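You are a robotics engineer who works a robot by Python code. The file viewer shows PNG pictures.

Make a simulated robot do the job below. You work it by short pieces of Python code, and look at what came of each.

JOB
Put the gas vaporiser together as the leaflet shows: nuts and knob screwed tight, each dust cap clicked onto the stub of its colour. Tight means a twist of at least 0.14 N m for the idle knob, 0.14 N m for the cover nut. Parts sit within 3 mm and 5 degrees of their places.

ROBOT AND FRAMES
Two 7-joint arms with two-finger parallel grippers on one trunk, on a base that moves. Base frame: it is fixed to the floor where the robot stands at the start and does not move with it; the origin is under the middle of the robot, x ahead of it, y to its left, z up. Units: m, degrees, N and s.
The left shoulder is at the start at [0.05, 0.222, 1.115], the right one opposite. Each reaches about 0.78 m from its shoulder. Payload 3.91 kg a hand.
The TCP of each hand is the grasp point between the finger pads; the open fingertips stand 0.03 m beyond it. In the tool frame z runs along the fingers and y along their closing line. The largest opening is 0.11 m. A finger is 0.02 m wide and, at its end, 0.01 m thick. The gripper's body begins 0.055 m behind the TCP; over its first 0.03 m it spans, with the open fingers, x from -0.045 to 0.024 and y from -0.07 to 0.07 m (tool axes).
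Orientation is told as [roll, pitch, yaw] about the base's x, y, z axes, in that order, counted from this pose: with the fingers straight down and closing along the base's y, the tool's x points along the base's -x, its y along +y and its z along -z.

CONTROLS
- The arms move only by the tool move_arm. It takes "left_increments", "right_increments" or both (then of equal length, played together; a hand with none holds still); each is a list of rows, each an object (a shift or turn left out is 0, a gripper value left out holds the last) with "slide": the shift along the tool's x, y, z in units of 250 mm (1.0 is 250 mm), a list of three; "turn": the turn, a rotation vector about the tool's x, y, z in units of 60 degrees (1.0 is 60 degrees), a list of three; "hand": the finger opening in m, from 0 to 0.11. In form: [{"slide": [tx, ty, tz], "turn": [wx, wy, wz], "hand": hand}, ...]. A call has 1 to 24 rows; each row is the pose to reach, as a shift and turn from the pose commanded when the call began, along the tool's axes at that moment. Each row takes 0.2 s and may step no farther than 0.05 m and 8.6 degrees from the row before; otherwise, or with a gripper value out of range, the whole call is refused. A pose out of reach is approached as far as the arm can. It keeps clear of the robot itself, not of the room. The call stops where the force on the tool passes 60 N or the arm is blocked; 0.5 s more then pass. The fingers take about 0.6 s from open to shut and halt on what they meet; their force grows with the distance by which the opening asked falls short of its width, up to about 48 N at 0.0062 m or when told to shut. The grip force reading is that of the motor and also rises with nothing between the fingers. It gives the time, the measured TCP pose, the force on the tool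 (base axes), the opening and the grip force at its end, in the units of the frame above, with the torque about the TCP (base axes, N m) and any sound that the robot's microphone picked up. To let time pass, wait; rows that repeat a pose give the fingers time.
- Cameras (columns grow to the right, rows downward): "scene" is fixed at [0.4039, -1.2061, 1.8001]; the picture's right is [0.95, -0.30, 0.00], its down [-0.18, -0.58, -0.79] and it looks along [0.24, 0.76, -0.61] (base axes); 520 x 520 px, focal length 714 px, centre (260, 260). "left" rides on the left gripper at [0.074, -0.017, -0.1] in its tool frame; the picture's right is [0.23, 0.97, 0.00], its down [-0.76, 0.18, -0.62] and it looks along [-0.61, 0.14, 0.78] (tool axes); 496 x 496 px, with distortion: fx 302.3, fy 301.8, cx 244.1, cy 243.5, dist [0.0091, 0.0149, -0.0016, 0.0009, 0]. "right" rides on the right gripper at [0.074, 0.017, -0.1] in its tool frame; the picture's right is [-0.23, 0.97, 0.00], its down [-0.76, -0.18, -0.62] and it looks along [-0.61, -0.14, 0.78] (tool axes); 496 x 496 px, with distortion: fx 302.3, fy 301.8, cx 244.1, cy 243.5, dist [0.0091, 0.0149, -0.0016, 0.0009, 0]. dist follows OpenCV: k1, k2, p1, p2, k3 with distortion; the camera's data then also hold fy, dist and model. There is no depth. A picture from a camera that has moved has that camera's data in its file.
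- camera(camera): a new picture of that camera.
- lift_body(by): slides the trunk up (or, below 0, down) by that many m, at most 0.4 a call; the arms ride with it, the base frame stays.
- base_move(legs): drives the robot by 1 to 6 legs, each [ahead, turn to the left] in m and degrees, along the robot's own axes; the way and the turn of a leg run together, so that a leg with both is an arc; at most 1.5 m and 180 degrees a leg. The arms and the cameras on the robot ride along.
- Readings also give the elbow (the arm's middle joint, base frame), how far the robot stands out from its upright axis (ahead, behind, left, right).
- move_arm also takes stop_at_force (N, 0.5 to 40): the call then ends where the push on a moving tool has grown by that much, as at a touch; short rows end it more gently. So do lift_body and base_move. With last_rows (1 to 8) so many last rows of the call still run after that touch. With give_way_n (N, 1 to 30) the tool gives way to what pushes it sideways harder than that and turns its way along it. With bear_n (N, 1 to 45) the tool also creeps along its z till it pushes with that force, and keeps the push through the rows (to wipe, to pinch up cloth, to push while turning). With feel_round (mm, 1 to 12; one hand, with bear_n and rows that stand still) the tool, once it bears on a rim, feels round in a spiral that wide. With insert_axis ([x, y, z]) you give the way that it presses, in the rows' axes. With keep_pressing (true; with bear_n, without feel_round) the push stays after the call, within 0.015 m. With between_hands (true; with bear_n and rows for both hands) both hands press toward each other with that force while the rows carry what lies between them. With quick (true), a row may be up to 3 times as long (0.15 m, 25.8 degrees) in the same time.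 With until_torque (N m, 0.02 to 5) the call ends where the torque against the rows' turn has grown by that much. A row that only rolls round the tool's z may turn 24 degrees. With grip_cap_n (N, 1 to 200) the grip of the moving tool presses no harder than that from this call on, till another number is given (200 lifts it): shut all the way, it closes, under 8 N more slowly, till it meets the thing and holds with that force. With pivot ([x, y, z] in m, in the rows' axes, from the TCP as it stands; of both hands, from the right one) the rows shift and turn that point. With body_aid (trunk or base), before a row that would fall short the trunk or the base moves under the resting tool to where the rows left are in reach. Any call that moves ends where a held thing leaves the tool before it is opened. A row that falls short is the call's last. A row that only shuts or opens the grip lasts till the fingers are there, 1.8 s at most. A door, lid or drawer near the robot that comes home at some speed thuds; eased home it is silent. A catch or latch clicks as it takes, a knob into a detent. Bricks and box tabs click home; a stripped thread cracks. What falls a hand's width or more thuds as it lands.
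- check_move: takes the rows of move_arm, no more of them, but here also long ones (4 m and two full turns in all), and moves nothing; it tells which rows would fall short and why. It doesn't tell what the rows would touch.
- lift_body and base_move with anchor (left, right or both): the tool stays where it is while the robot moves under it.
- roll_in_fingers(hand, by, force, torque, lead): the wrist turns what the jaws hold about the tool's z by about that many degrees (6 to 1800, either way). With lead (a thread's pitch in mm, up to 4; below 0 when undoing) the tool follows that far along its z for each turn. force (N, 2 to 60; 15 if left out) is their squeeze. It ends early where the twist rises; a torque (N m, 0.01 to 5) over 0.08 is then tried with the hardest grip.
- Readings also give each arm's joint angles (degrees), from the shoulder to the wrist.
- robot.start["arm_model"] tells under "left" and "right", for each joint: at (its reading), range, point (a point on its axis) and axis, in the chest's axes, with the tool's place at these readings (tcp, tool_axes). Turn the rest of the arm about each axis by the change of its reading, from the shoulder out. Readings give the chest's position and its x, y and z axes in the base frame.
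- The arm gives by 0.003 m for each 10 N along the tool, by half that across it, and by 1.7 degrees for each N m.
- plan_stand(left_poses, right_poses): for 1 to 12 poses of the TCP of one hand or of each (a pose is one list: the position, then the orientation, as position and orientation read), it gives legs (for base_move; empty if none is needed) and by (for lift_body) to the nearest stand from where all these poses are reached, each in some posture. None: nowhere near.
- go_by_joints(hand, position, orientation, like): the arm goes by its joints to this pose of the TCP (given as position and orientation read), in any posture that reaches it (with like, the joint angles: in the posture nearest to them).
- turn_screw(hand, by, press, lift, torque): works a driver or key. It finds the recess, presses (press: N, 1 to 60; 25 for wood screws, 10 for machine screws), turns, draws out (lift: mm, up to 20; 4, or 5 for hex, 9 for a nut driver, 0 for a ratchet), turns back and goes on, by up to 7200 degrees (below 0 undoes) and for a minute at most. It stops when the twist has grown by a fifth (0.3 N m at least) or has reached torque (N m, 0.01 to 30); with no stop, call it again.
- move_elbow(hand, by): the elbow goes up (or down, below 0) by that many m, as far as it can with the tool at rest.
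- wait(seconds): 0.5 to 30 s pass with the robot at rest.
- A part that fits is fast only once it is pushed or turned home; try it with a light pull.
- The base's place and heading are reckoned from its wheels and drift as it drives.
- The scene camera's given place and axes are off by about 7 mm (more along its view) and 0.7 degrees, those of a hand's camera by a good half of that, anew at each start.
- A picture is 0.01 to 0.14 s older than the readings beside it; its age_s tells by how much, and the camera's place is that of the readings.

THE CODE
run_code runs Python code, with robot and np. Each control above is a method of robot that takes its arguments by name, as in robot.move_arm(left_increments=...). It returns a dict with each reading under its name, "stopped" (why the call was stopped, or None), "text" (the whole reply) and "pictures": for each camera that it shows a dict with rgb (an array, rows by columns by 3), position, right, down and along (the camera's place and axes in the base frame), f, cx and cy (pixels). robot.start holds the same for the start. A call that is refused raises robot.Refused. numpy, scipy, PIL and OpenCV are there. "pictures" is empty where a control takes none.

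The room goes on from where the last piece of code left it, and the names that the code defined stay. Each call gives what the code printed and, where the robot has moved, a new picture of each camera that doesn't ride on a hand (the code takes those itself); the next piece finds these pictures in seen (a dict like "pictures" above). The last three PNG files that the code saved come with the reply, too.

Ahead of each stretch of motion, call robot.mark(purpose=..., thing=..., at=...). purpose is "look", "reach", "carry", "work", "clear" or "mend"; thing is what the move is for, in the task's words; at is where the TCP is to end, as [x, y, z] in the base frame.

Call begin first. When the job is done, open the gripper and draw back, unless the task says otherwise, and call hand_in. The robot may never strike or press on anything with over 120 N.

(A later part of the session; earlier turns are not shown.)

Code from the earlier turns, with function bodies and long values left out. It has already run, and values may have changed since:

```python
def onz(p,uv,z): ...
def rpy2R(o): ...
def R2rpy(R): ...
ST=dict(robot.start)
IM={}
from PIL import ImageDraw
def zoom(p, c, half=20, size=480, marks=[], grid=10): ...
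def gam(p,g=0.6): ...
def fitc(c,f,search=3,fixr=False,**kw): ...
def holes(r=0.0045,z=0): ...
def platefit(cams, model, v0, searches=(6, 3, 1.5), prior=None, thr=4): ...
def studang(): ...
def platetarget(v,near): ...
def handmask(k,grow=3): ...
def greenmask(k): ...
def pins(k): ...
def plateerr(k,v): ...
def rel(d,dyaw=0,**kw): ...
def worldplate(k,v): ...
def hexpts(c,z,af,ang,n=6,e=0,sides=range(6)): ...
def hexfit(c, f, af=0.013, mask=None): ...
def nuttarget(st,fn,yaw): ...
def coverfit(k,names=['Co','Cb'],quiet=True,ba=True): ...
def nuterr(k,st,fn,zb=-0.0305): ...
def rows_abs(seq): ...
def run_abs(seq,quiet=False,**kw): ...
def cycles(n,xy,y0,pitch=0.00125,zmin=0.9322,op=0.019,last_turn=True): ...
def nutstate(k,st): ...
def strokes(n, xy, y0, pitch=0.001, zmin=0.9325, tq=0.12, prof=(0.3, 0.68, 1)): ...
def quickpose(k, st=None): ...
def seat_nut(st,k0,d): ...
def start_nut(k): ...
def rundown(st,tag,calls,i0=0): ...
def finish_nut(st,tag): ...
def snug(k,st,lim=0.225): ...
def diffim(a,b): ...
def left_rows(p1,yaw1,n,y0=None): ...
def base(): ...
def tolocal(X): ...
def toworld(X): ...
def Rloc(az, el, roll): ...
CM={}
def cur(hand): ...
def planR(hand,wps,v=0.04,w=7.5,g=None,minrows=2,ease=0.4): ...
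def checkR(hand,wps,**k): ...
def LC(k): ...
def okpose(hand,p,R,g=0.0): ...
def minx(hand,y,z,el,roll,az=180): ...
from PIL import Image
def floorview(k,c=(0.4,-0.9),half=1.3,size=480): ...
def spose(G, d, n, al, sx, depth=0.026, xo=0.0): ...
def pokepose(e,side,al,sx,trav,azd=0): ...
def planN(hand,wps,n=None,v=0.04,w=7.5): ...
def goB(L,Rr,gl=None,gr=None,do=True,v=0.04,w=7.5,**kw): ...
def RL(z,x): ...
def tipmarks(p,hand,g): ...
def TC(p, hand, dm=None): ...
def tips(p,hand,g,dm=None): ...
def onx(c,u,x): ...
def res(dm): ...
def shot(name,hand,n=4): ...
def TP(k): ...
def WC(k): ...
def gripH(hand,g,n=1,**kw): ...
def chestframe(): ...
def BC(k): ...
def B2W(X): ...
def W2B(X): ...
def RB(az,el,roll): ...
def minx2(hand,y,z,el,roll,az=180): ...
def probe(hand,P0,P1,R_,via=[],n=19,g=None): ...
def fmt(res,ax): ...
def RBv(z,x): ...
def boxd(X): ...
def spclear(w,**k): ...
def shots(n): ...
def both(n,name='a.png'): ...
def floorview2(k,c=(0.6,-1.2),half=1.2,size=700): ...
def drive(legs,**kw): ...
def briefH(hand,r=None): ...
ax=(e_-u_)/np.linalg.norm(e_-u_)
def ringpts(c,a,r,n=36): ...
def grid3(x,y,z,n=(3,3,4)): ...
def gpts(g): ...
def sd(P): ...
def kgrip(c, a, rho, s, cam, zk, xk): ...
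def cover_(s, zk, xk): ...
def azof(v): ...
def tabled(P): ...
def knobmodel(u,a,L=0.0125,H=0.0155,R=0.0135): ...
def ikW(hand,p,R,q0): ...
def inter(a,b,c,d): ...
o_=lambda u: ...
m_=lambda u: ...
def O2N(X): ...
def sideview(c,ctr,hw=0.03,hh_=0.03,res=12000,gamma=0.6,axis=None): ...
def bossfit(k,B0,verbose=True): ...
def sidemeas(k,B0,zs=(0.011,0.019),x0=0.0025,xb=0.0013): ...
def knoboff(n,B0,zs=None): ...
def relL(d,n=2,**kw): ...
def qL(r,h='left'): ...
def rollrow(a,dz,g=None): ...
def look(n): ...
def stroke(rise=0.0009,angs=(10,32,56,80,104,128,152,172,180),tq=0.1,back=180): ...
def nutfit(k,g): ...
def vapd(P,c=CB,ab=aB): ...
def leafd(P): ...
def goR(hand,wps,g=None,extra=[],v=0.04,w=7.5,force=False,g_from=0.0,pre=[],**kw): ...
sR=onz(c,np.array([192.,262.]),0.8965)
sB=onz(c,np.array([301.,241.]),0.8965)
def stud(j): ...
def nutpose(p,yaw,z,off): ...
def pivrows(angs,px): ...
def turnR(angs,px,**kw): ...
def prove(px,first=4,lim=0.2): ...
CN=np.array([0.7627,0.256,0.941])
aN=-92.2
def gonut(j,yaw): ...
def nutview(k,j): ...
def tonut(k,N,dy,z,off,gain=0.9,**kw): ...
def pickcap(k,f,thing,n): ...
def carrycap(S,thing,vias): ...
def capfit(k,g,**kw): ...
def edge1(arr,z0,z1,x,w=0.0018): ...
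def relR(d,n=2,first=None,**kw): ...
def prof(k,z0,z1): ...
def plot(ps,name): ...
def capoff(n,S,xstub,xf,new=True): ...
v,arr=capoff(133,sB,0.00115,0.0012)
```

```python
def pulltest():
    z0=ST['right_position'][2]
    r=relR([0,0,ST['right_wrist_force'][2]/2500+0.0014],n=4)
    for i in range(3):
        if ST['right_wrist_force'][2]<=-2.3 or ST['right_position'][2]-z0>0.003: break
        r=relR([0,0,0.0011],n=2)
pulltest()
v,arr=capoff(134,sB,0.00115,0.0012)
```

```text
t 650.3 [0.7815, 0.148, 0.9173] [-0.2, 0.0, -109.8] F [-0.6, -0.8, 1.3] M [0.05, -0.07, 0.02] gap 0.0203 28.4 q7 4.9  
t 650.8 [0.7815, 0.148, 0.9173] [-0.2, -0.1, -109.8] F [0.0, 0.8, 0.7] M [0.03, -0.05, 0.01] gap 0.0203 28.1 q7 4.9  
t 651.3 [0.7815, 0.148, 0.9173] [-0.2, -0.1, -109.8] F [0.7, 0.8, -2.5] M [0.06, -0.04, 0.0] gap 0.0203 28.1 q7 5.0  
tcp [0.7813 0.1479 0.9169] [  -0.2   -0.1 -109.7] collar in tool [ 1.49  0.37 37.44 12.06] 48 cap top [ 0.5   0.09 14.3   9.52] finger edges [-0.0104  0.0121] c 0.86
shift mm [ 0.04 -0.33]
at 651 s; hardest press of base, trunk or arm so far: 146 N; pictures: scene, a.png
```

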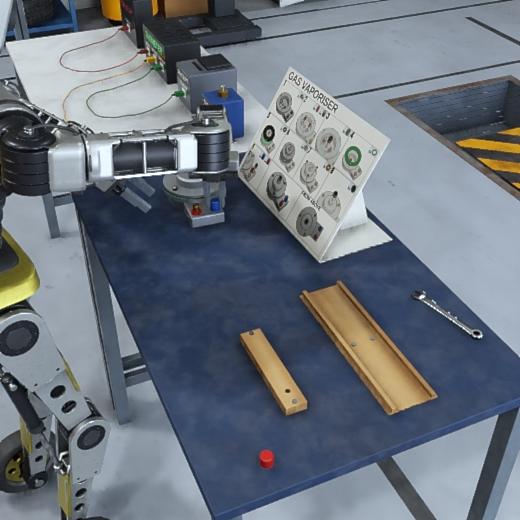

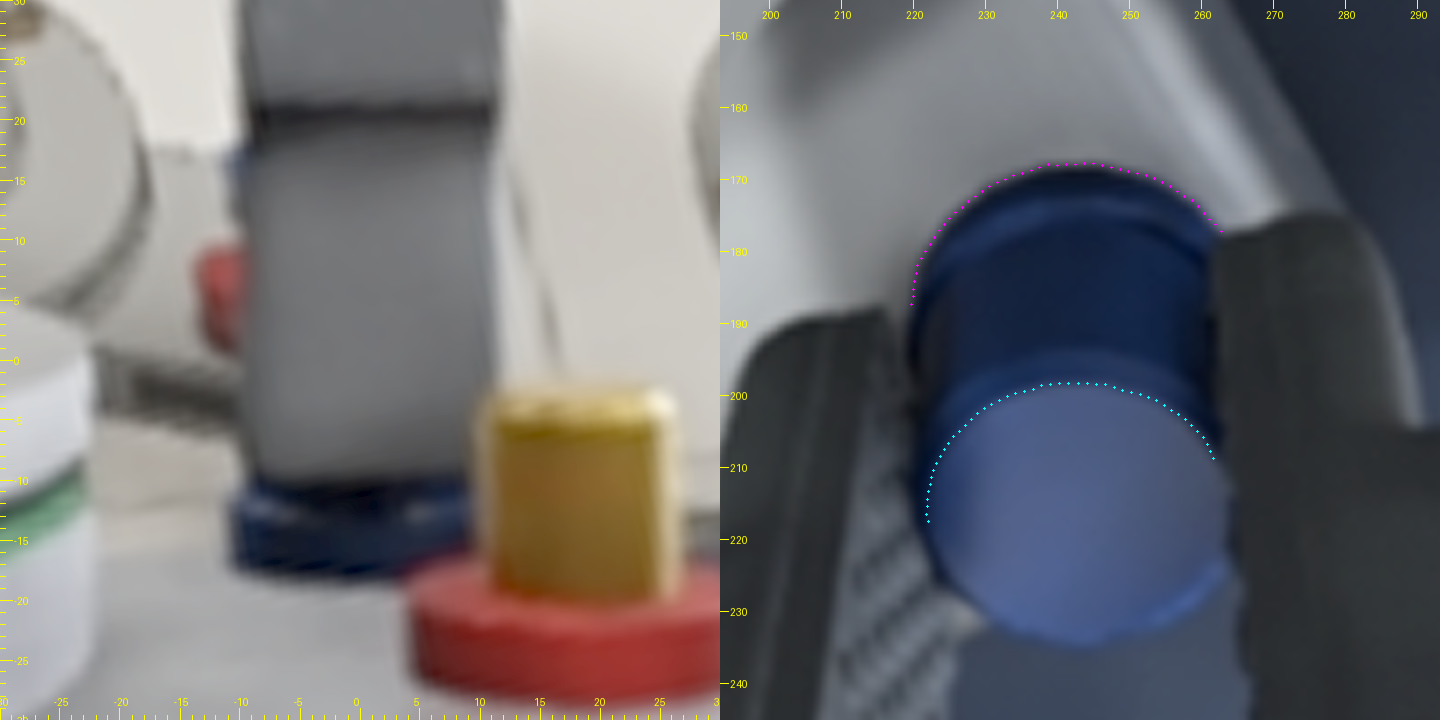

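```python
CAPR=np.array([0.650,-0.540,0.867]);CM.pop('right',None);p0,R0_=cur('right');Rv=rpy2R([0,0,-110])
robot.mark(purpose='reach',thing='red dust cap',at=[0.65,-0.54,0.8845])
r=goR('right',[(p0+[0,-0.002,0.028],Rv),(np.array([0.73,-0.2,0.955]),Rv),(CAPR+[0.012,0.04,0.065],Rv),(np.r_[CAPR[:2],0.915],Rv)],g=0.04,g_from=0.3,pre=[0.031])
shot('r135','right',6);shot('l135','left',10)
img=IM['r135']['rgb'].astype(float);m=(img[...,0]>1.6*img[...,2])&(img[...,0]>1.8*img[...,1])&(img[...,0]>110);m[:100]=0;m[260:]=0;m[:,:190]=0;m[:,300:]=0
u=np.argwhere(m).mean(0)[::-1];g=onz(WC('r135'),u,0.8668);f,a=capfit('r135',g)
im=Image.new('RGB',(1440,720));im.paste(sideview(WC('l135'),sR)[0],(0,0));im.paste(a,(720,0));im.save('a.png')
```

```text
t 656.2 [0.6497, -0.5402, 0.9134] [0.1, 0.1, -110.0] F [-1.6, 0.3, -0.4] M [0.02, -0.01, 0.0] gap 0.0395 0.0 q7 -89.0  
r135 tcp [ 0.6499 -0.5405  0.913 ] top [ 0.6508 -0.541   0.866   0.0111] 46 0.2 in tool [-0.21  0.92 47.02] foot [ 0.6511 -0.5409] 48
at 656 s; hardest press of base, trunk or arm so far: 146 N; pictures: scene, a.png
```

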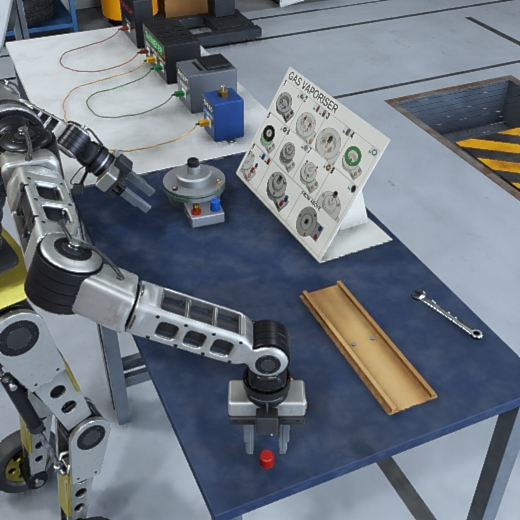

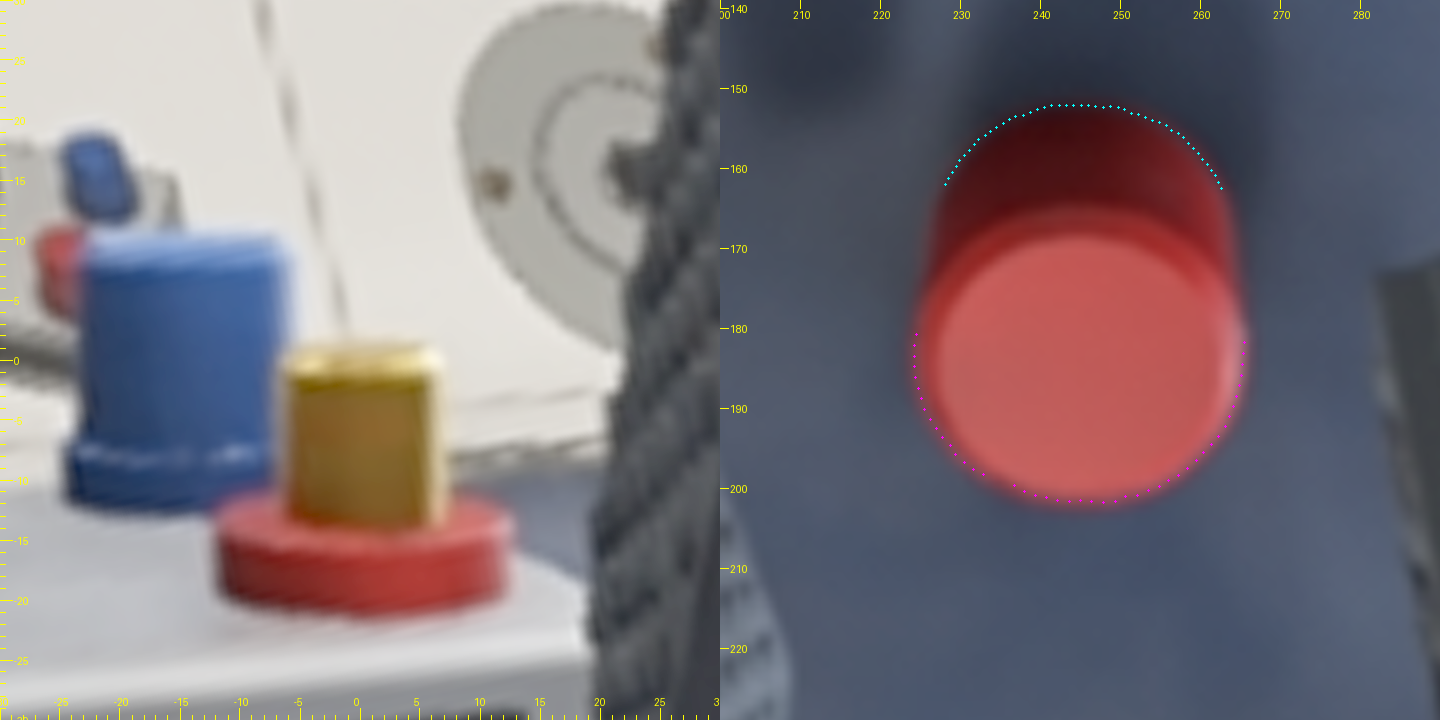

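```python
ok=pickcap('r135',f,'red dust cap',136);print(ok, ST['right_position'], ST['right_finger_gap'])
```

```text
t 657.4 [0.6503, -0.5395, 0.887] [0.1, 0.1, -110.0] F [-0.1, -0.2, -0.5] M [0.05, -0.02, -0.04] gap 0.0318 0.1 q7 -90.4  
r136a tcp [ 0.6504 -0.5405  0.8866] top [ 0.6505 -0.5423  0.866   0.0104] 47 0.22 in tool [-1.73  0.71 20.64] foot [ 0.6509 -0.5407] 48
t 658.2 [0.6502, -0.5396, 0.887] [0.1, 0.1, -110.0] F [-0.7, 0.3, -0.1] M [-0.01, 0.02, -0.02] gap 0.0212 27.8 q7 -90.4  ['left_mean force: [-0.22, 0.05, -0.02]', 'right_mean force: [-0.26, -0.1, 0.31]']
True [0.6502, -0.5396, 0.887] 0.0212
at 658 s; hardest press of base, trunk or arm so far: 146 N; pictures: scene, b.png
```

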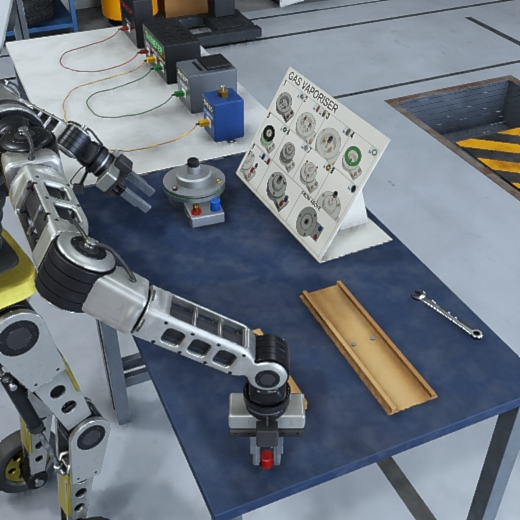

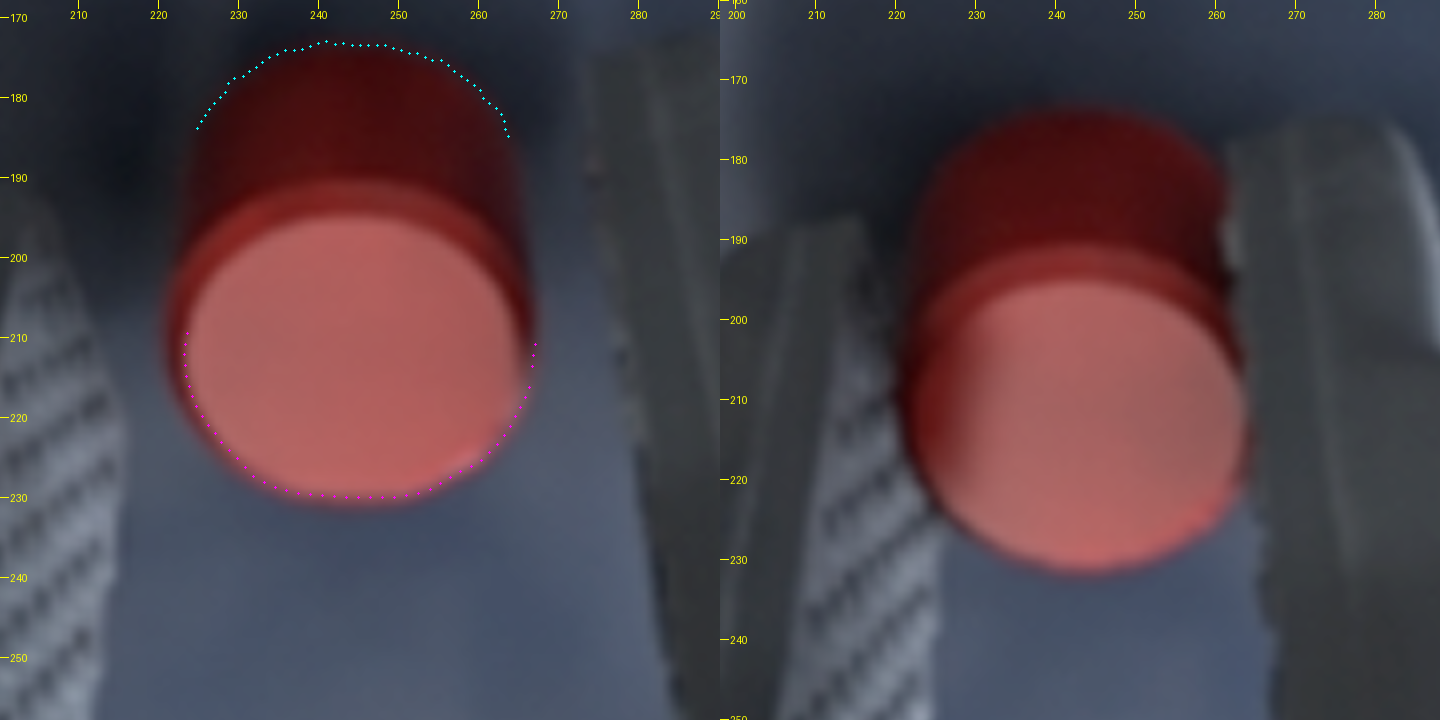

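```python
im=Image.new('RGB',(1440,720))
for i,k in enumerate(['r125b','r136b']):
    t,Rt=TP(k);cT=TC(IM[k],'right');cz=t[2]-0.8505
    g,U2,e2=fitc(cT,[0,0,cz-0.018,0.0095],search=3,arc=(-80,80))
    h,U3,e3=fitc(cT,[0,0,cz+0.001,0.011],search=3,arc=(-65,65),fixr=True,thr=2)
    j,U4,e4=fitc(cT,[0,0,cz-0.018+0.0015,0.011],search=3,arc=(120,240),fixr=True,thr=2)
    print(k,t,cz,'top near',(g*1000).round(2),e2,'foot',(h*1000).round(2),e3,'far',(j*1000).round(2),e4)
    im.paste(zoom(gam(IM[k],0.8),(243,205),45,720,marks=[U2,U3,U4]),(720*i,0))
im.save('a.png')
```

```text
r125b [ 0.6071 -0.2204  0.883 ] 0.032465728712027575 top near [ 0.39  0.03 14.47  9.58] 0.14283734588919342 foot [ 0.32  0.05 33.47 11.  ] 0.1646805376909568 far [ 0.16 -0.07 15.97 11.  ] 0.15240013906844094
r136b [ 0.6503 -0.5405  0.8867] 0.03618831221026597 top near [-0.33 -0.04 18.19  9.61] 0.20441134130494515 foot [-0.2  -0.11 37.19 11.  ] 0.2610178714678188 far [-0.48  0.41 19.69 11.  ] 0.27942194169356166
at 658 s; hardest press of base, trunk or arm so far: 146 N; pictures: a.png
```

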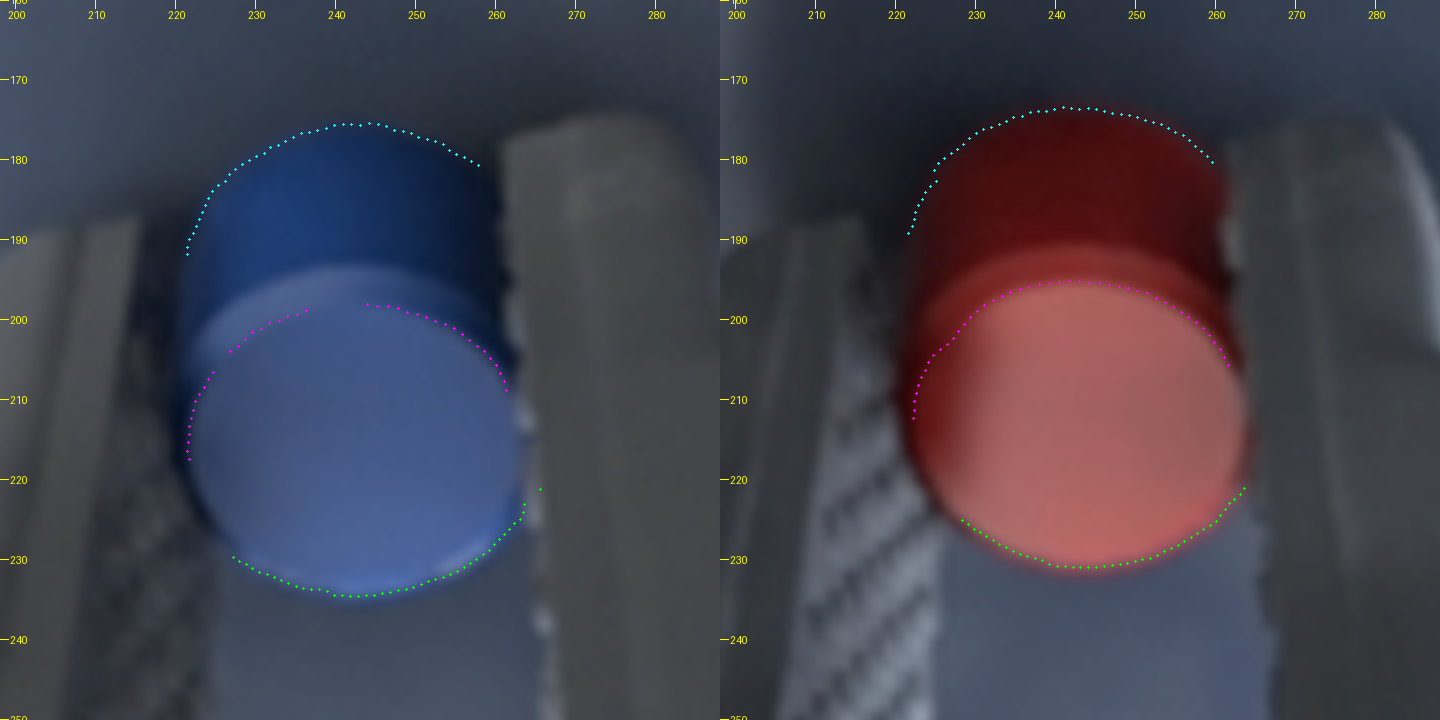

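```python
CAPZ=0.0362
def carrycap(S,thing,vias,zh=0.937,yaw=-110):
    p0,R0_=cur('right');y0=R2rpy(R0_)[2];pE=np.r_[S[:2],zh]
    robot.mark(purpose='carry',thing=thing,at=list(map(float,np.r_[S[:2],zh-0.02])))
    w=[(p0+[0.002,0.004,0.022],R0_)]+[(np.array(v[:3]),rpy2R([0,0,y0+(yaw-y0)*v[3]])) for v in vias]+[(pE+[-0.005,-0.025,0.012],rpy2R([0,0,yaw])),(pE,rpy2R([0,0,yaw]))]
    F,B=gpts(0.022);FB=np.r_[F,B*[1,-1,1],ringpts(np.array([0,0,0.038]),[0,0,1],0.011)];a=np.array([vapd(p+FB@R.T,CN,aN) for p,R in planR('right',w)]);print(a)
    return goR('right',w)
CM.pop('right',None)
r=carrycap(np.array(sR),'red dust cap',[(0.70,-0.2,0.955,0.5)],zh=0.9415,yaw=-112)
if r and not r['stopped']:
    v,arr=capoff(137,np.array(sR),0.0002,0.0002)
```

```text
[0.0145 0.0338 0.0448 0.0517 0.0567 0.0604 0.0632 0.0652 0.0664 0.067  0.067  0.067  0.0669 0.0668 0.0667 0.0664 0.0628 0.0266 0.0116 0.0035]
t 662.7 [0.7363, 0.1491, 0.9398] [-0.3, -0.3, -111.9] F [0.1, 0.0, -0.9] M [0.0, 0.01, 0.0] gap 0.0209 27.5 q7 17.1  
tcp [0.7363 0.1491 0.9398] [  -0.3   -0.3 -112. ] collar in tool [ 1.59 -0.41 60.34 12.23] 48 cap top [-0.36 -0.12 18.2   9.7 ] finger edges [-0.0099  0.0119] c 0.99
shift mm [-0.29  0.98]
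at 663 s; hardest press of base, trunk or arm so far: 146 N; pictures: scene, a.png
```

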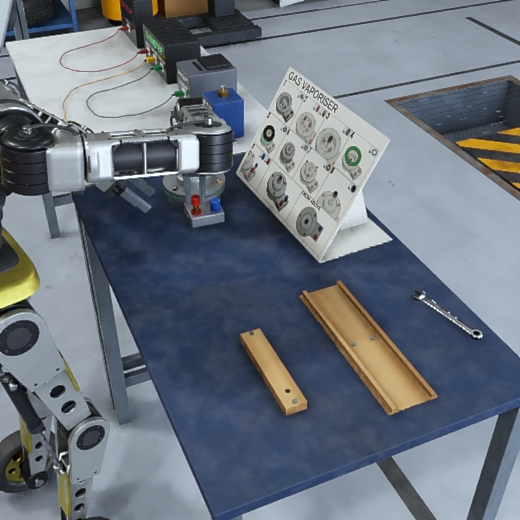

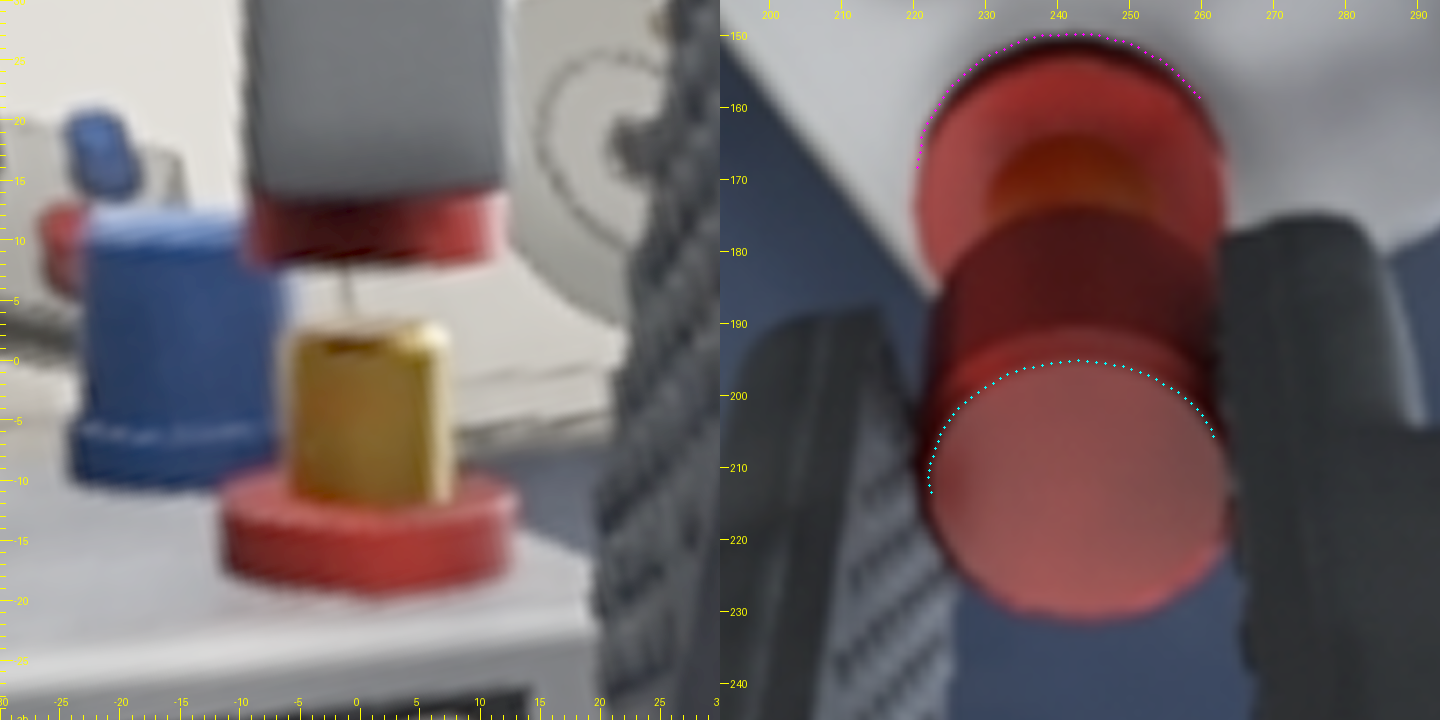

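```python
def sidem(arr,zc=(0.009,0.012),xc=0.0013):
    s=[edge1(arr,-0.006,-0.001,0.0006+k*0.007) for k in(-1,1)]
    co=[edge1(arr,-0.0165,-0.0135,0.0007+k*0.0125) for k in(-1,1)]
    ca=[edge1(arr,zc[0],zc[1],xc+k*0.011) for k in(-1,1)]
    f1=[edge1(arr,zc[1]+0.004,zc[1]+0.009,xc+k*0.0108) for k in(-1,1)]
    f2=[edge1(arr,0.026,0.0299,xc+k*0.0108) for k in(-1,1)]
    for n_,q in zip(['stub','collar','cap','finger lo','finger hi'],[s,co,ca,f1,f2]): print(n_,(np.array(q)*1000).round(2),'c %.2f w %.2f'%(np.mean(q)*1000,(q[1]-q[0])*1000))
sidem(arr)
xs=np.linspace(-30,30,720);row=lambda z:int((0.03-z)*12000)
import matplotlib
matplotlib.use('Agg');import matplotlib.pyplot as plt
fig,ax=plt.subplots(3,1,figsize=(13,9))
for a_,(z0,z1) in zip(ax,[(0.009,0.012),(-0.006,-0.001),(-0.0165,-0.0135)]):
    pr=arr[row(z1):row(z0)].mean(0)
    for j,c_ in enumerate('rgb'): a_.plot(xs,pr[:,j],c_)
    a_.plot(xs,pr@[.299,.587,.114],'k');a_.set_xlim(-16,17);a_.set_xticks(range(-16,17));a_.grid()
plt.tight_layout();plt.savefig('b.png')
```

```text
stub [-6.84  6.18] c -0.33 w 13.02
collar [-11.83  12.15] c 0.16 w 23.98
cap [-9.77 11.98] c 1.10 w 21.75
finger lo [-9.92 12.07] c 1.08 w 21.99
finger hi [-9.91 11.86] c 0.97 w 21.77
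Traceback (most recent call last):
  File "code221", line 10, in <module>
    import matplotlib
ModuleNotFoundError: No module named 'matplotlib'
at 663 s; hardest press of base, trunk or arm so far: 146 N; pictures: none, as the robot has not moved
```

```python
def prof(arr,bands):
    im=Image.new('RGB',(1360,300*len(bands)),'white');d=ImageDraw.Draw(im)
    for i,(z0,z1) in enumerate(bands):
        pr=arr[row(z1):row(z0)].mean(0);X=(xs+17)*40
        for m in range(-16,17): d.line([(m+17)*40,300*i,(m+17)*40,300*i+285],fill=(220,220,220));d.text(((m+17)*40-5,300*i+286),str(m),fill='black')
        for y,c_ in zip([pr[:,0],pr[:,1],pr[:,2],pr@[.299,.587,.114]],['red','green','blue','black']): d.line(list(zip(X,300*i+280-y)),fill=c_,width=2)
    im.save('b.png')
prof(arr,[(0.009,0.012),(-0.006,-0.001),(-0.0165,-0.0135)])
```

```text
at 663 s; hardest press of base, trunk or arm so far: 146 N; pictures: b.png
```

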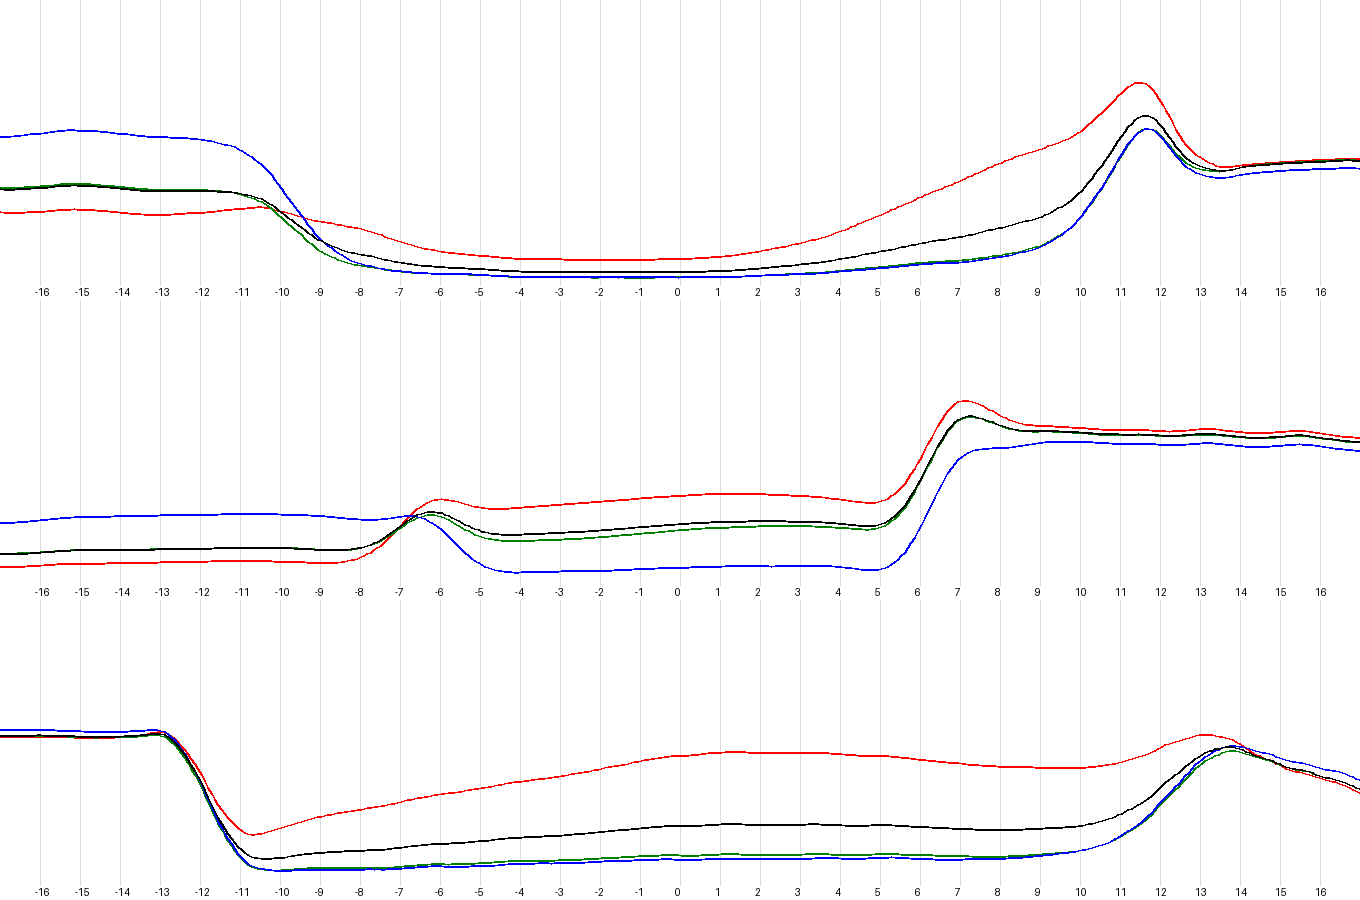

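```python
relR(v*0.85+[0,0,-0.0035],n=3)
v,arr=capoff(138,np.array(sR),0.0002,0.0003);sidem(arr,zc=(0.0055,0.0085),xc=0.0005);prof(arr,[(0.0055,0.0085),(-0.006,-0.001)])
```

```text
t 663.6 [0.7358, 0.1492, 0.9382] [-0.3, -0.3, -112.0] F [-0.4, 0.2, 0.3] M [-0.04, 0.01, 0.02] gap 0.0209 27.2 q7 17.3  
tcp [0.736  0.1495 0.9377] [  -0.2   -0.3 -112.1] collar in tool [ 0.92  0.27 58.23 12.21] 48 cap top [-0.33 -0.1  18.2   9.68] finger edges [-0.0105  0.0114] c 0.43
shift mm [0.13 0.19]
stub [-6.69  6.35] c -0.17 w 13.05
collar [-11.68  12.66] c 0.49 w 24.34
cap [-9.44 10.64] c 0.60 w 20.08
finger lo [-10.41  11.54] c 0.57 w 21.95
finger hi [-10.44  11.32] c 0.44 w 21.76
at 664 s; hardest press of base, trunk or arm so far: 146 N; pictures: scene, a.png, b.png
```

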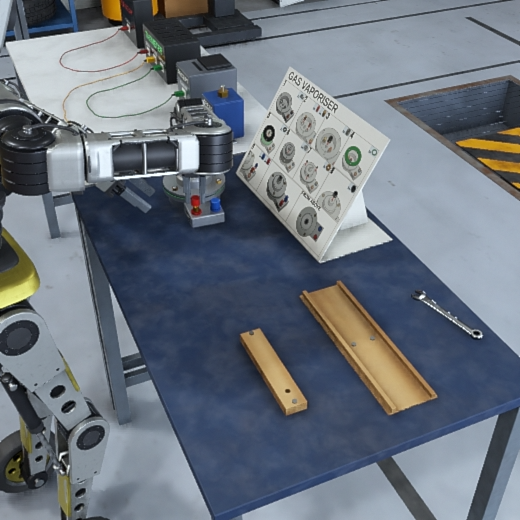

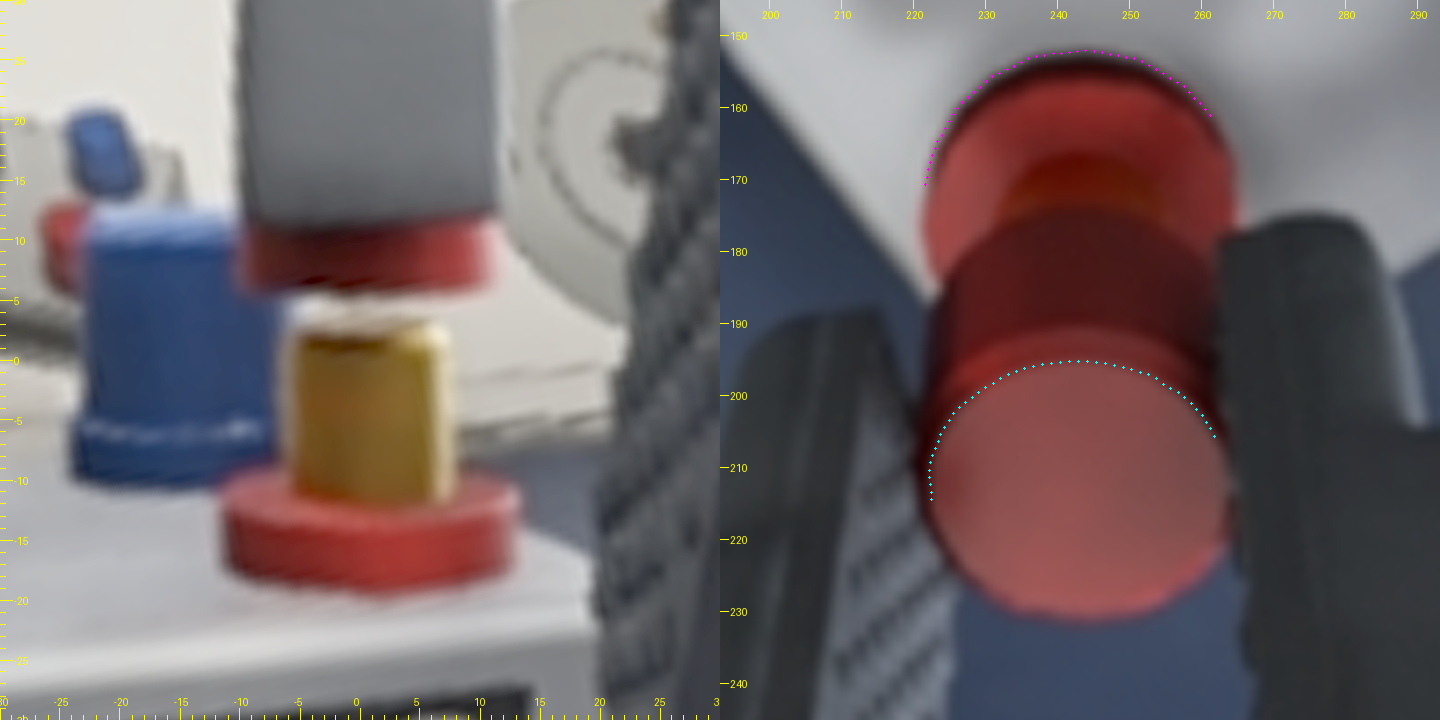

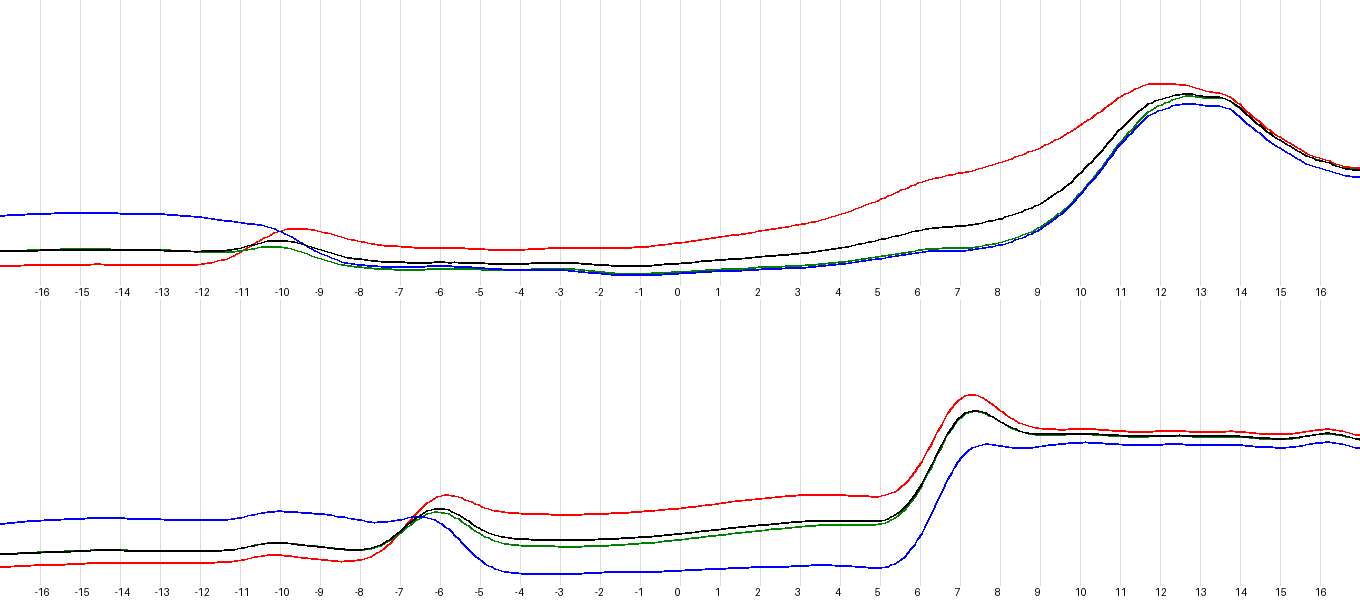

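```python
r=relR([0,0,-0.019],n=15,stop_at_force=3);print(r['stopped'])
v,arr=capoff(139,np.array(sR),0.0002,0.0003)
```

```text
t 667.2 [0.7353, 0.1496, 0.9209] [-0.3, -0.3, -111.9] F [-0.1, 0.7, 0.8] M [0.0, 0.03, 0.0] gap 0.0209 27.4 q7 16.9 stopped in row 15 (right hand): the force on the tool changed by as much as was asked; the 
stopped in row 15 (right hand): the force on the tool changed by as much as was asked; the commanded pose now lies on the row's line, as far along as the tool got
tcp [0.7357 0.1497 0.9212] [  -0.3   -0.3 -112. ] collar in tool [ 1.15  0.19 41.65 12.03] 48 cap top [-0.32 -0.1  18.2   9.68] finger edges [-0.0111  0.0111] c 0.01
shift mm [-0.1  -0.17]
at 667 s; hardest press of base, trunk or arm so far: 146 N; pictures: scene, a.png
```

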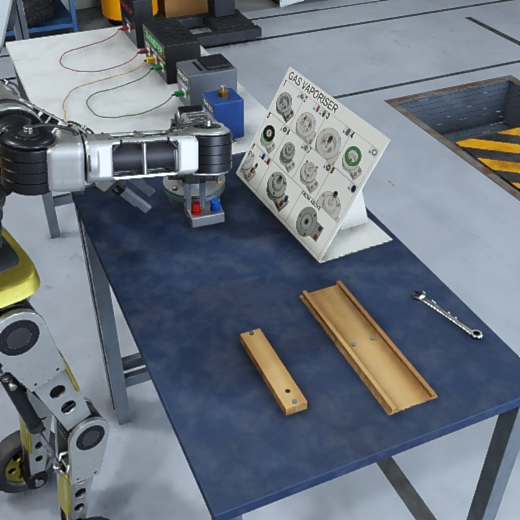

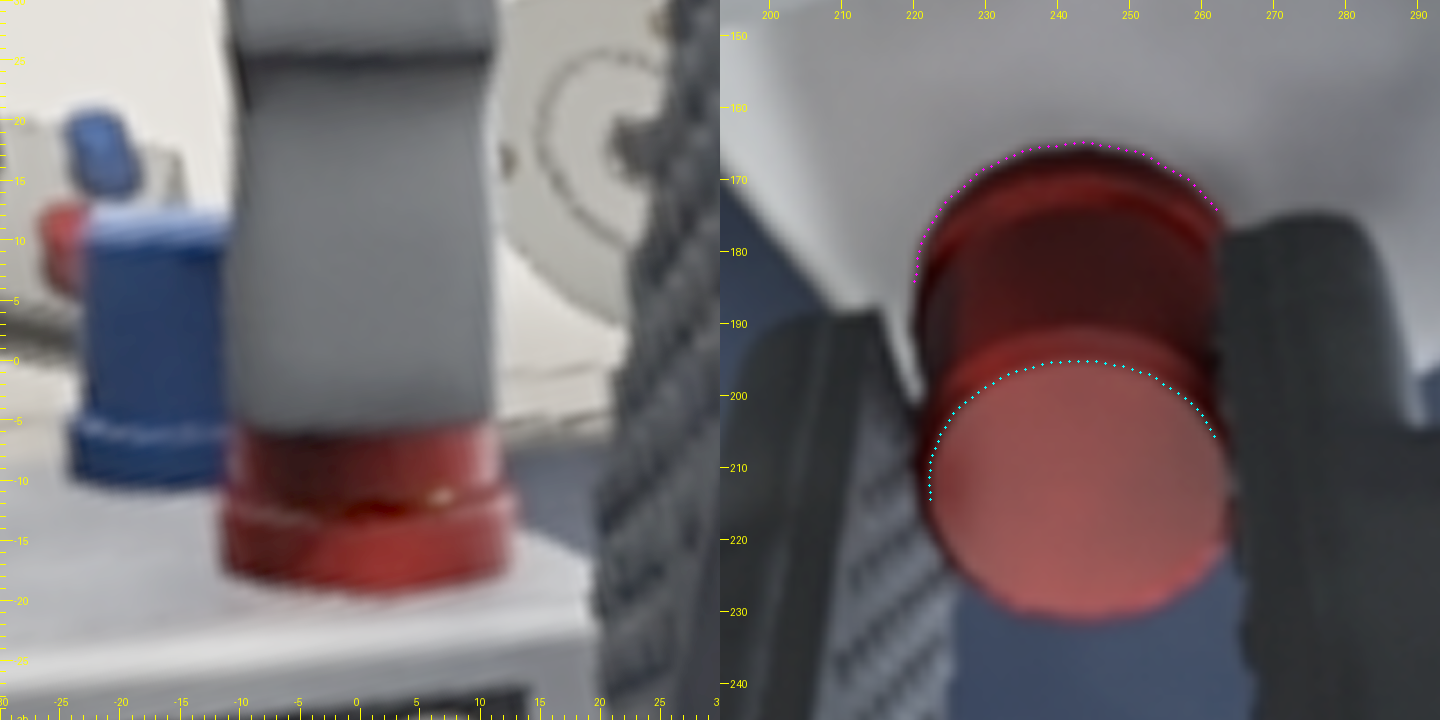

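```python
print([l for l in r['text'].split('\n') if 'heard' in l])
robot.mark(purpose='work',thing='red dust cap',at=[0.7357,0.1496,0.920])
r=relR([0,0,-0.010],n=10,stop_at_force=22);print(r['stopped'],[l for l in r['text'].split('\n') if 'heard' in l])
v,arr=capoff(140,np.array(sR),0.0002,0.0003)
```

```text
[]
t 669.3 [0.7366, 0.1496, 0.9198] [-0.3, -0.2, -111.9] F [-3.8, -3.8, 18.1] M [-0.09, 0.08, -0.01] gap 0.0209 27.6 q7 16.6  ['heard: snap']
None ['heard: snap']
tcp [0.7361 0.1494 0.9197] [  -0.3   -0.2 -111.9] collar in tool [ 1.42  0.33 40.21 12.  ] 48 cap top [-0.35 -0.13 18.2   9.66] finger edges [-0.0118  0.0109] c -0.43
shift mm [-0.13 -0.62]
at 669 s; hardest press of base, trunk or arm so far: 146 N; pictures: scene, a.png
```

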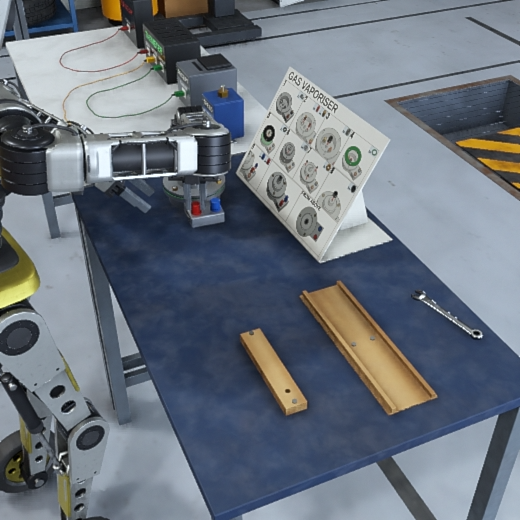

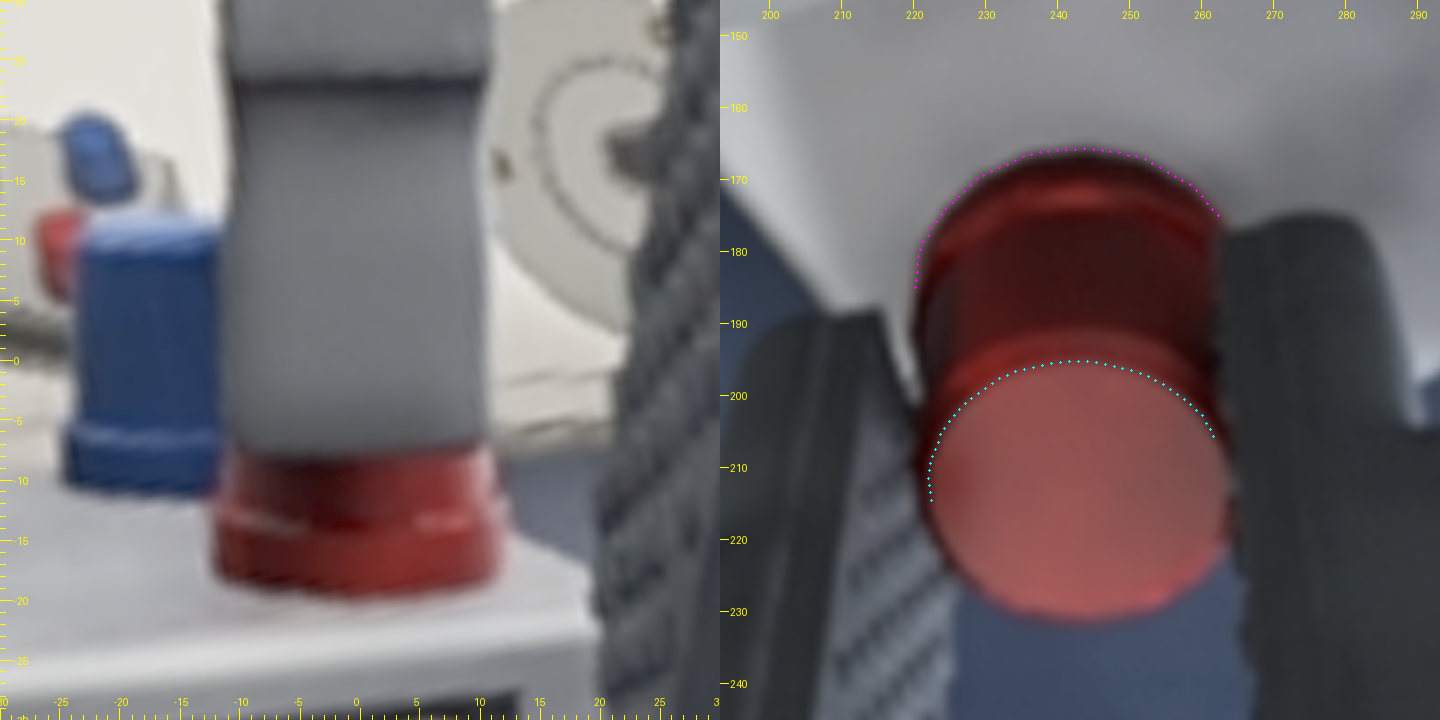

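```python
pulltest()
v,arr=capoff(141,np.array(sR),0.0002,0.0003)
```

```text
t 670.4 [0.7367, 0.1496, 0.9197] [-0.3, -0.3, -111.9] F [-2.0, 0.8, -0.4] M [0.07, -0.07, 0.05] gap 0.0209 27.2 q7 16.8  
t 671.0 [0.7367, 0.1497, 0.9197] [-0.2, -0.4, -112.1] F [-0.6, -0.8, -2.1] M [-0.03, -0.11, 0.04] gap 0.0209 27.9 q7 16.9  
t 671.5 [0.7366, 0.1497, 0.9197] [-0.1, -0.5, -112.1] F [-3.1, -1.9, -5.4] M [-0.02, -0.07, 0.03] gap 0.0209 27.5 q7 17.0  
tcp [0.7359 0.1496 0.9195] [  -0.1   -0.4 -112.1] collar in tool [ 1.42  0.24 40.05 12.02] 48 cap top [-0.56 -0.09 18.2   9.72] finger edges [-0.0112  0.0115] c 0.14
shift mm [-0.01 -0.06]
at 672 s; hardest press of base, trunk or arm so far: 146 N; pictures: scene, a.png
```

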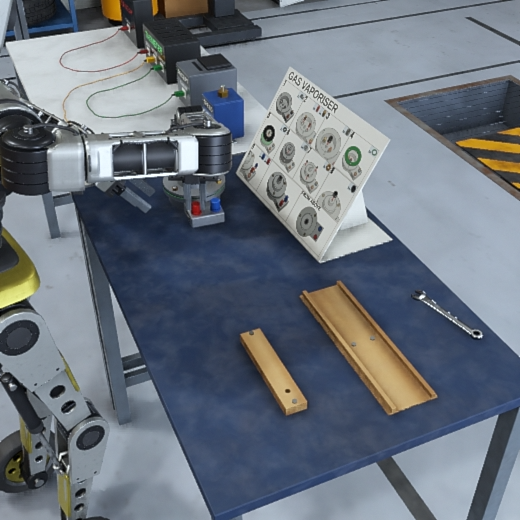

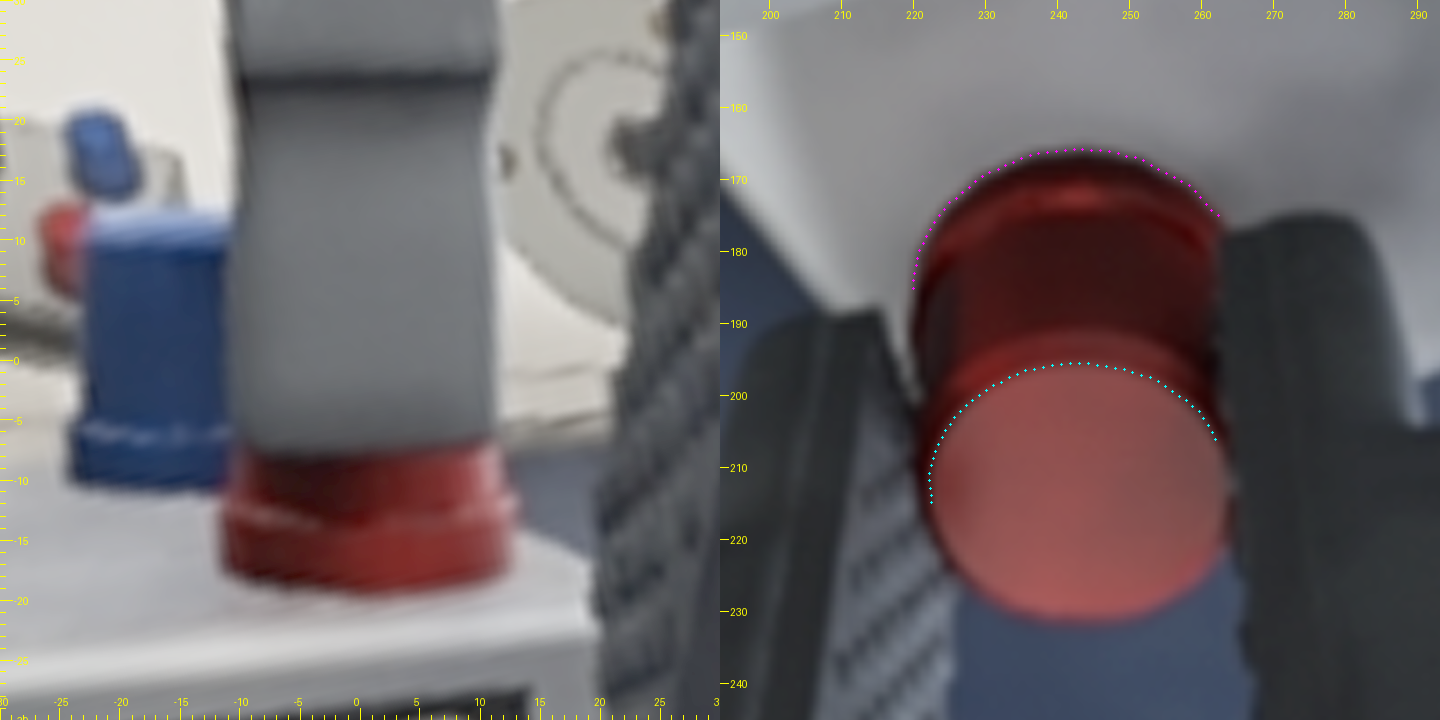

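```python
CM.pop('right',None);p0,R0_=cur('right');print(p0)
pe=p0+[-0.015,-0.02,0.10]
robot.mark(purpose='clear',thing='red dust cap',at=list(map(float,pe)))
r=goR('right',[(p0+[0,0,0.025],R0_),(pe,R0_)],pre=[0.031,0.031],g=0.07,g_from=0.5,v=0.03)
shot('r142','right',8);shot('l142','left',8)
im=Image.new('RGB',(1488,744));im.paste(Image.fromarray(np.uint8(IM['r142']['rgb'])).resize((744,744),Image.LANCZOS),(0,0));im.paste(Image.fromarray(np.uint8(IM['l142']['rgb'])).resize((744,744),Image.LANCZOS),(744,0));im.save('a.png')
c=dict(WC('l128'));c['rgb']=IM['l142']['rgb'];sideview(c,np.array(sR))[0].save('b.png')
```

```text
[0.7366 0.1497 0.9197]
t 674.2 [0.7217, 0.1292, 1.0211] [0.0, 0.2, -112.2] F [0.7, -0.9, -0.5] M [0.01, -0.02, -0.01] gap 0.0698 0.1 q7 21.1
at 674 s; hardest press of base, trunk or arm so far: 146 N; pictures: scene, a.png, b.png
```

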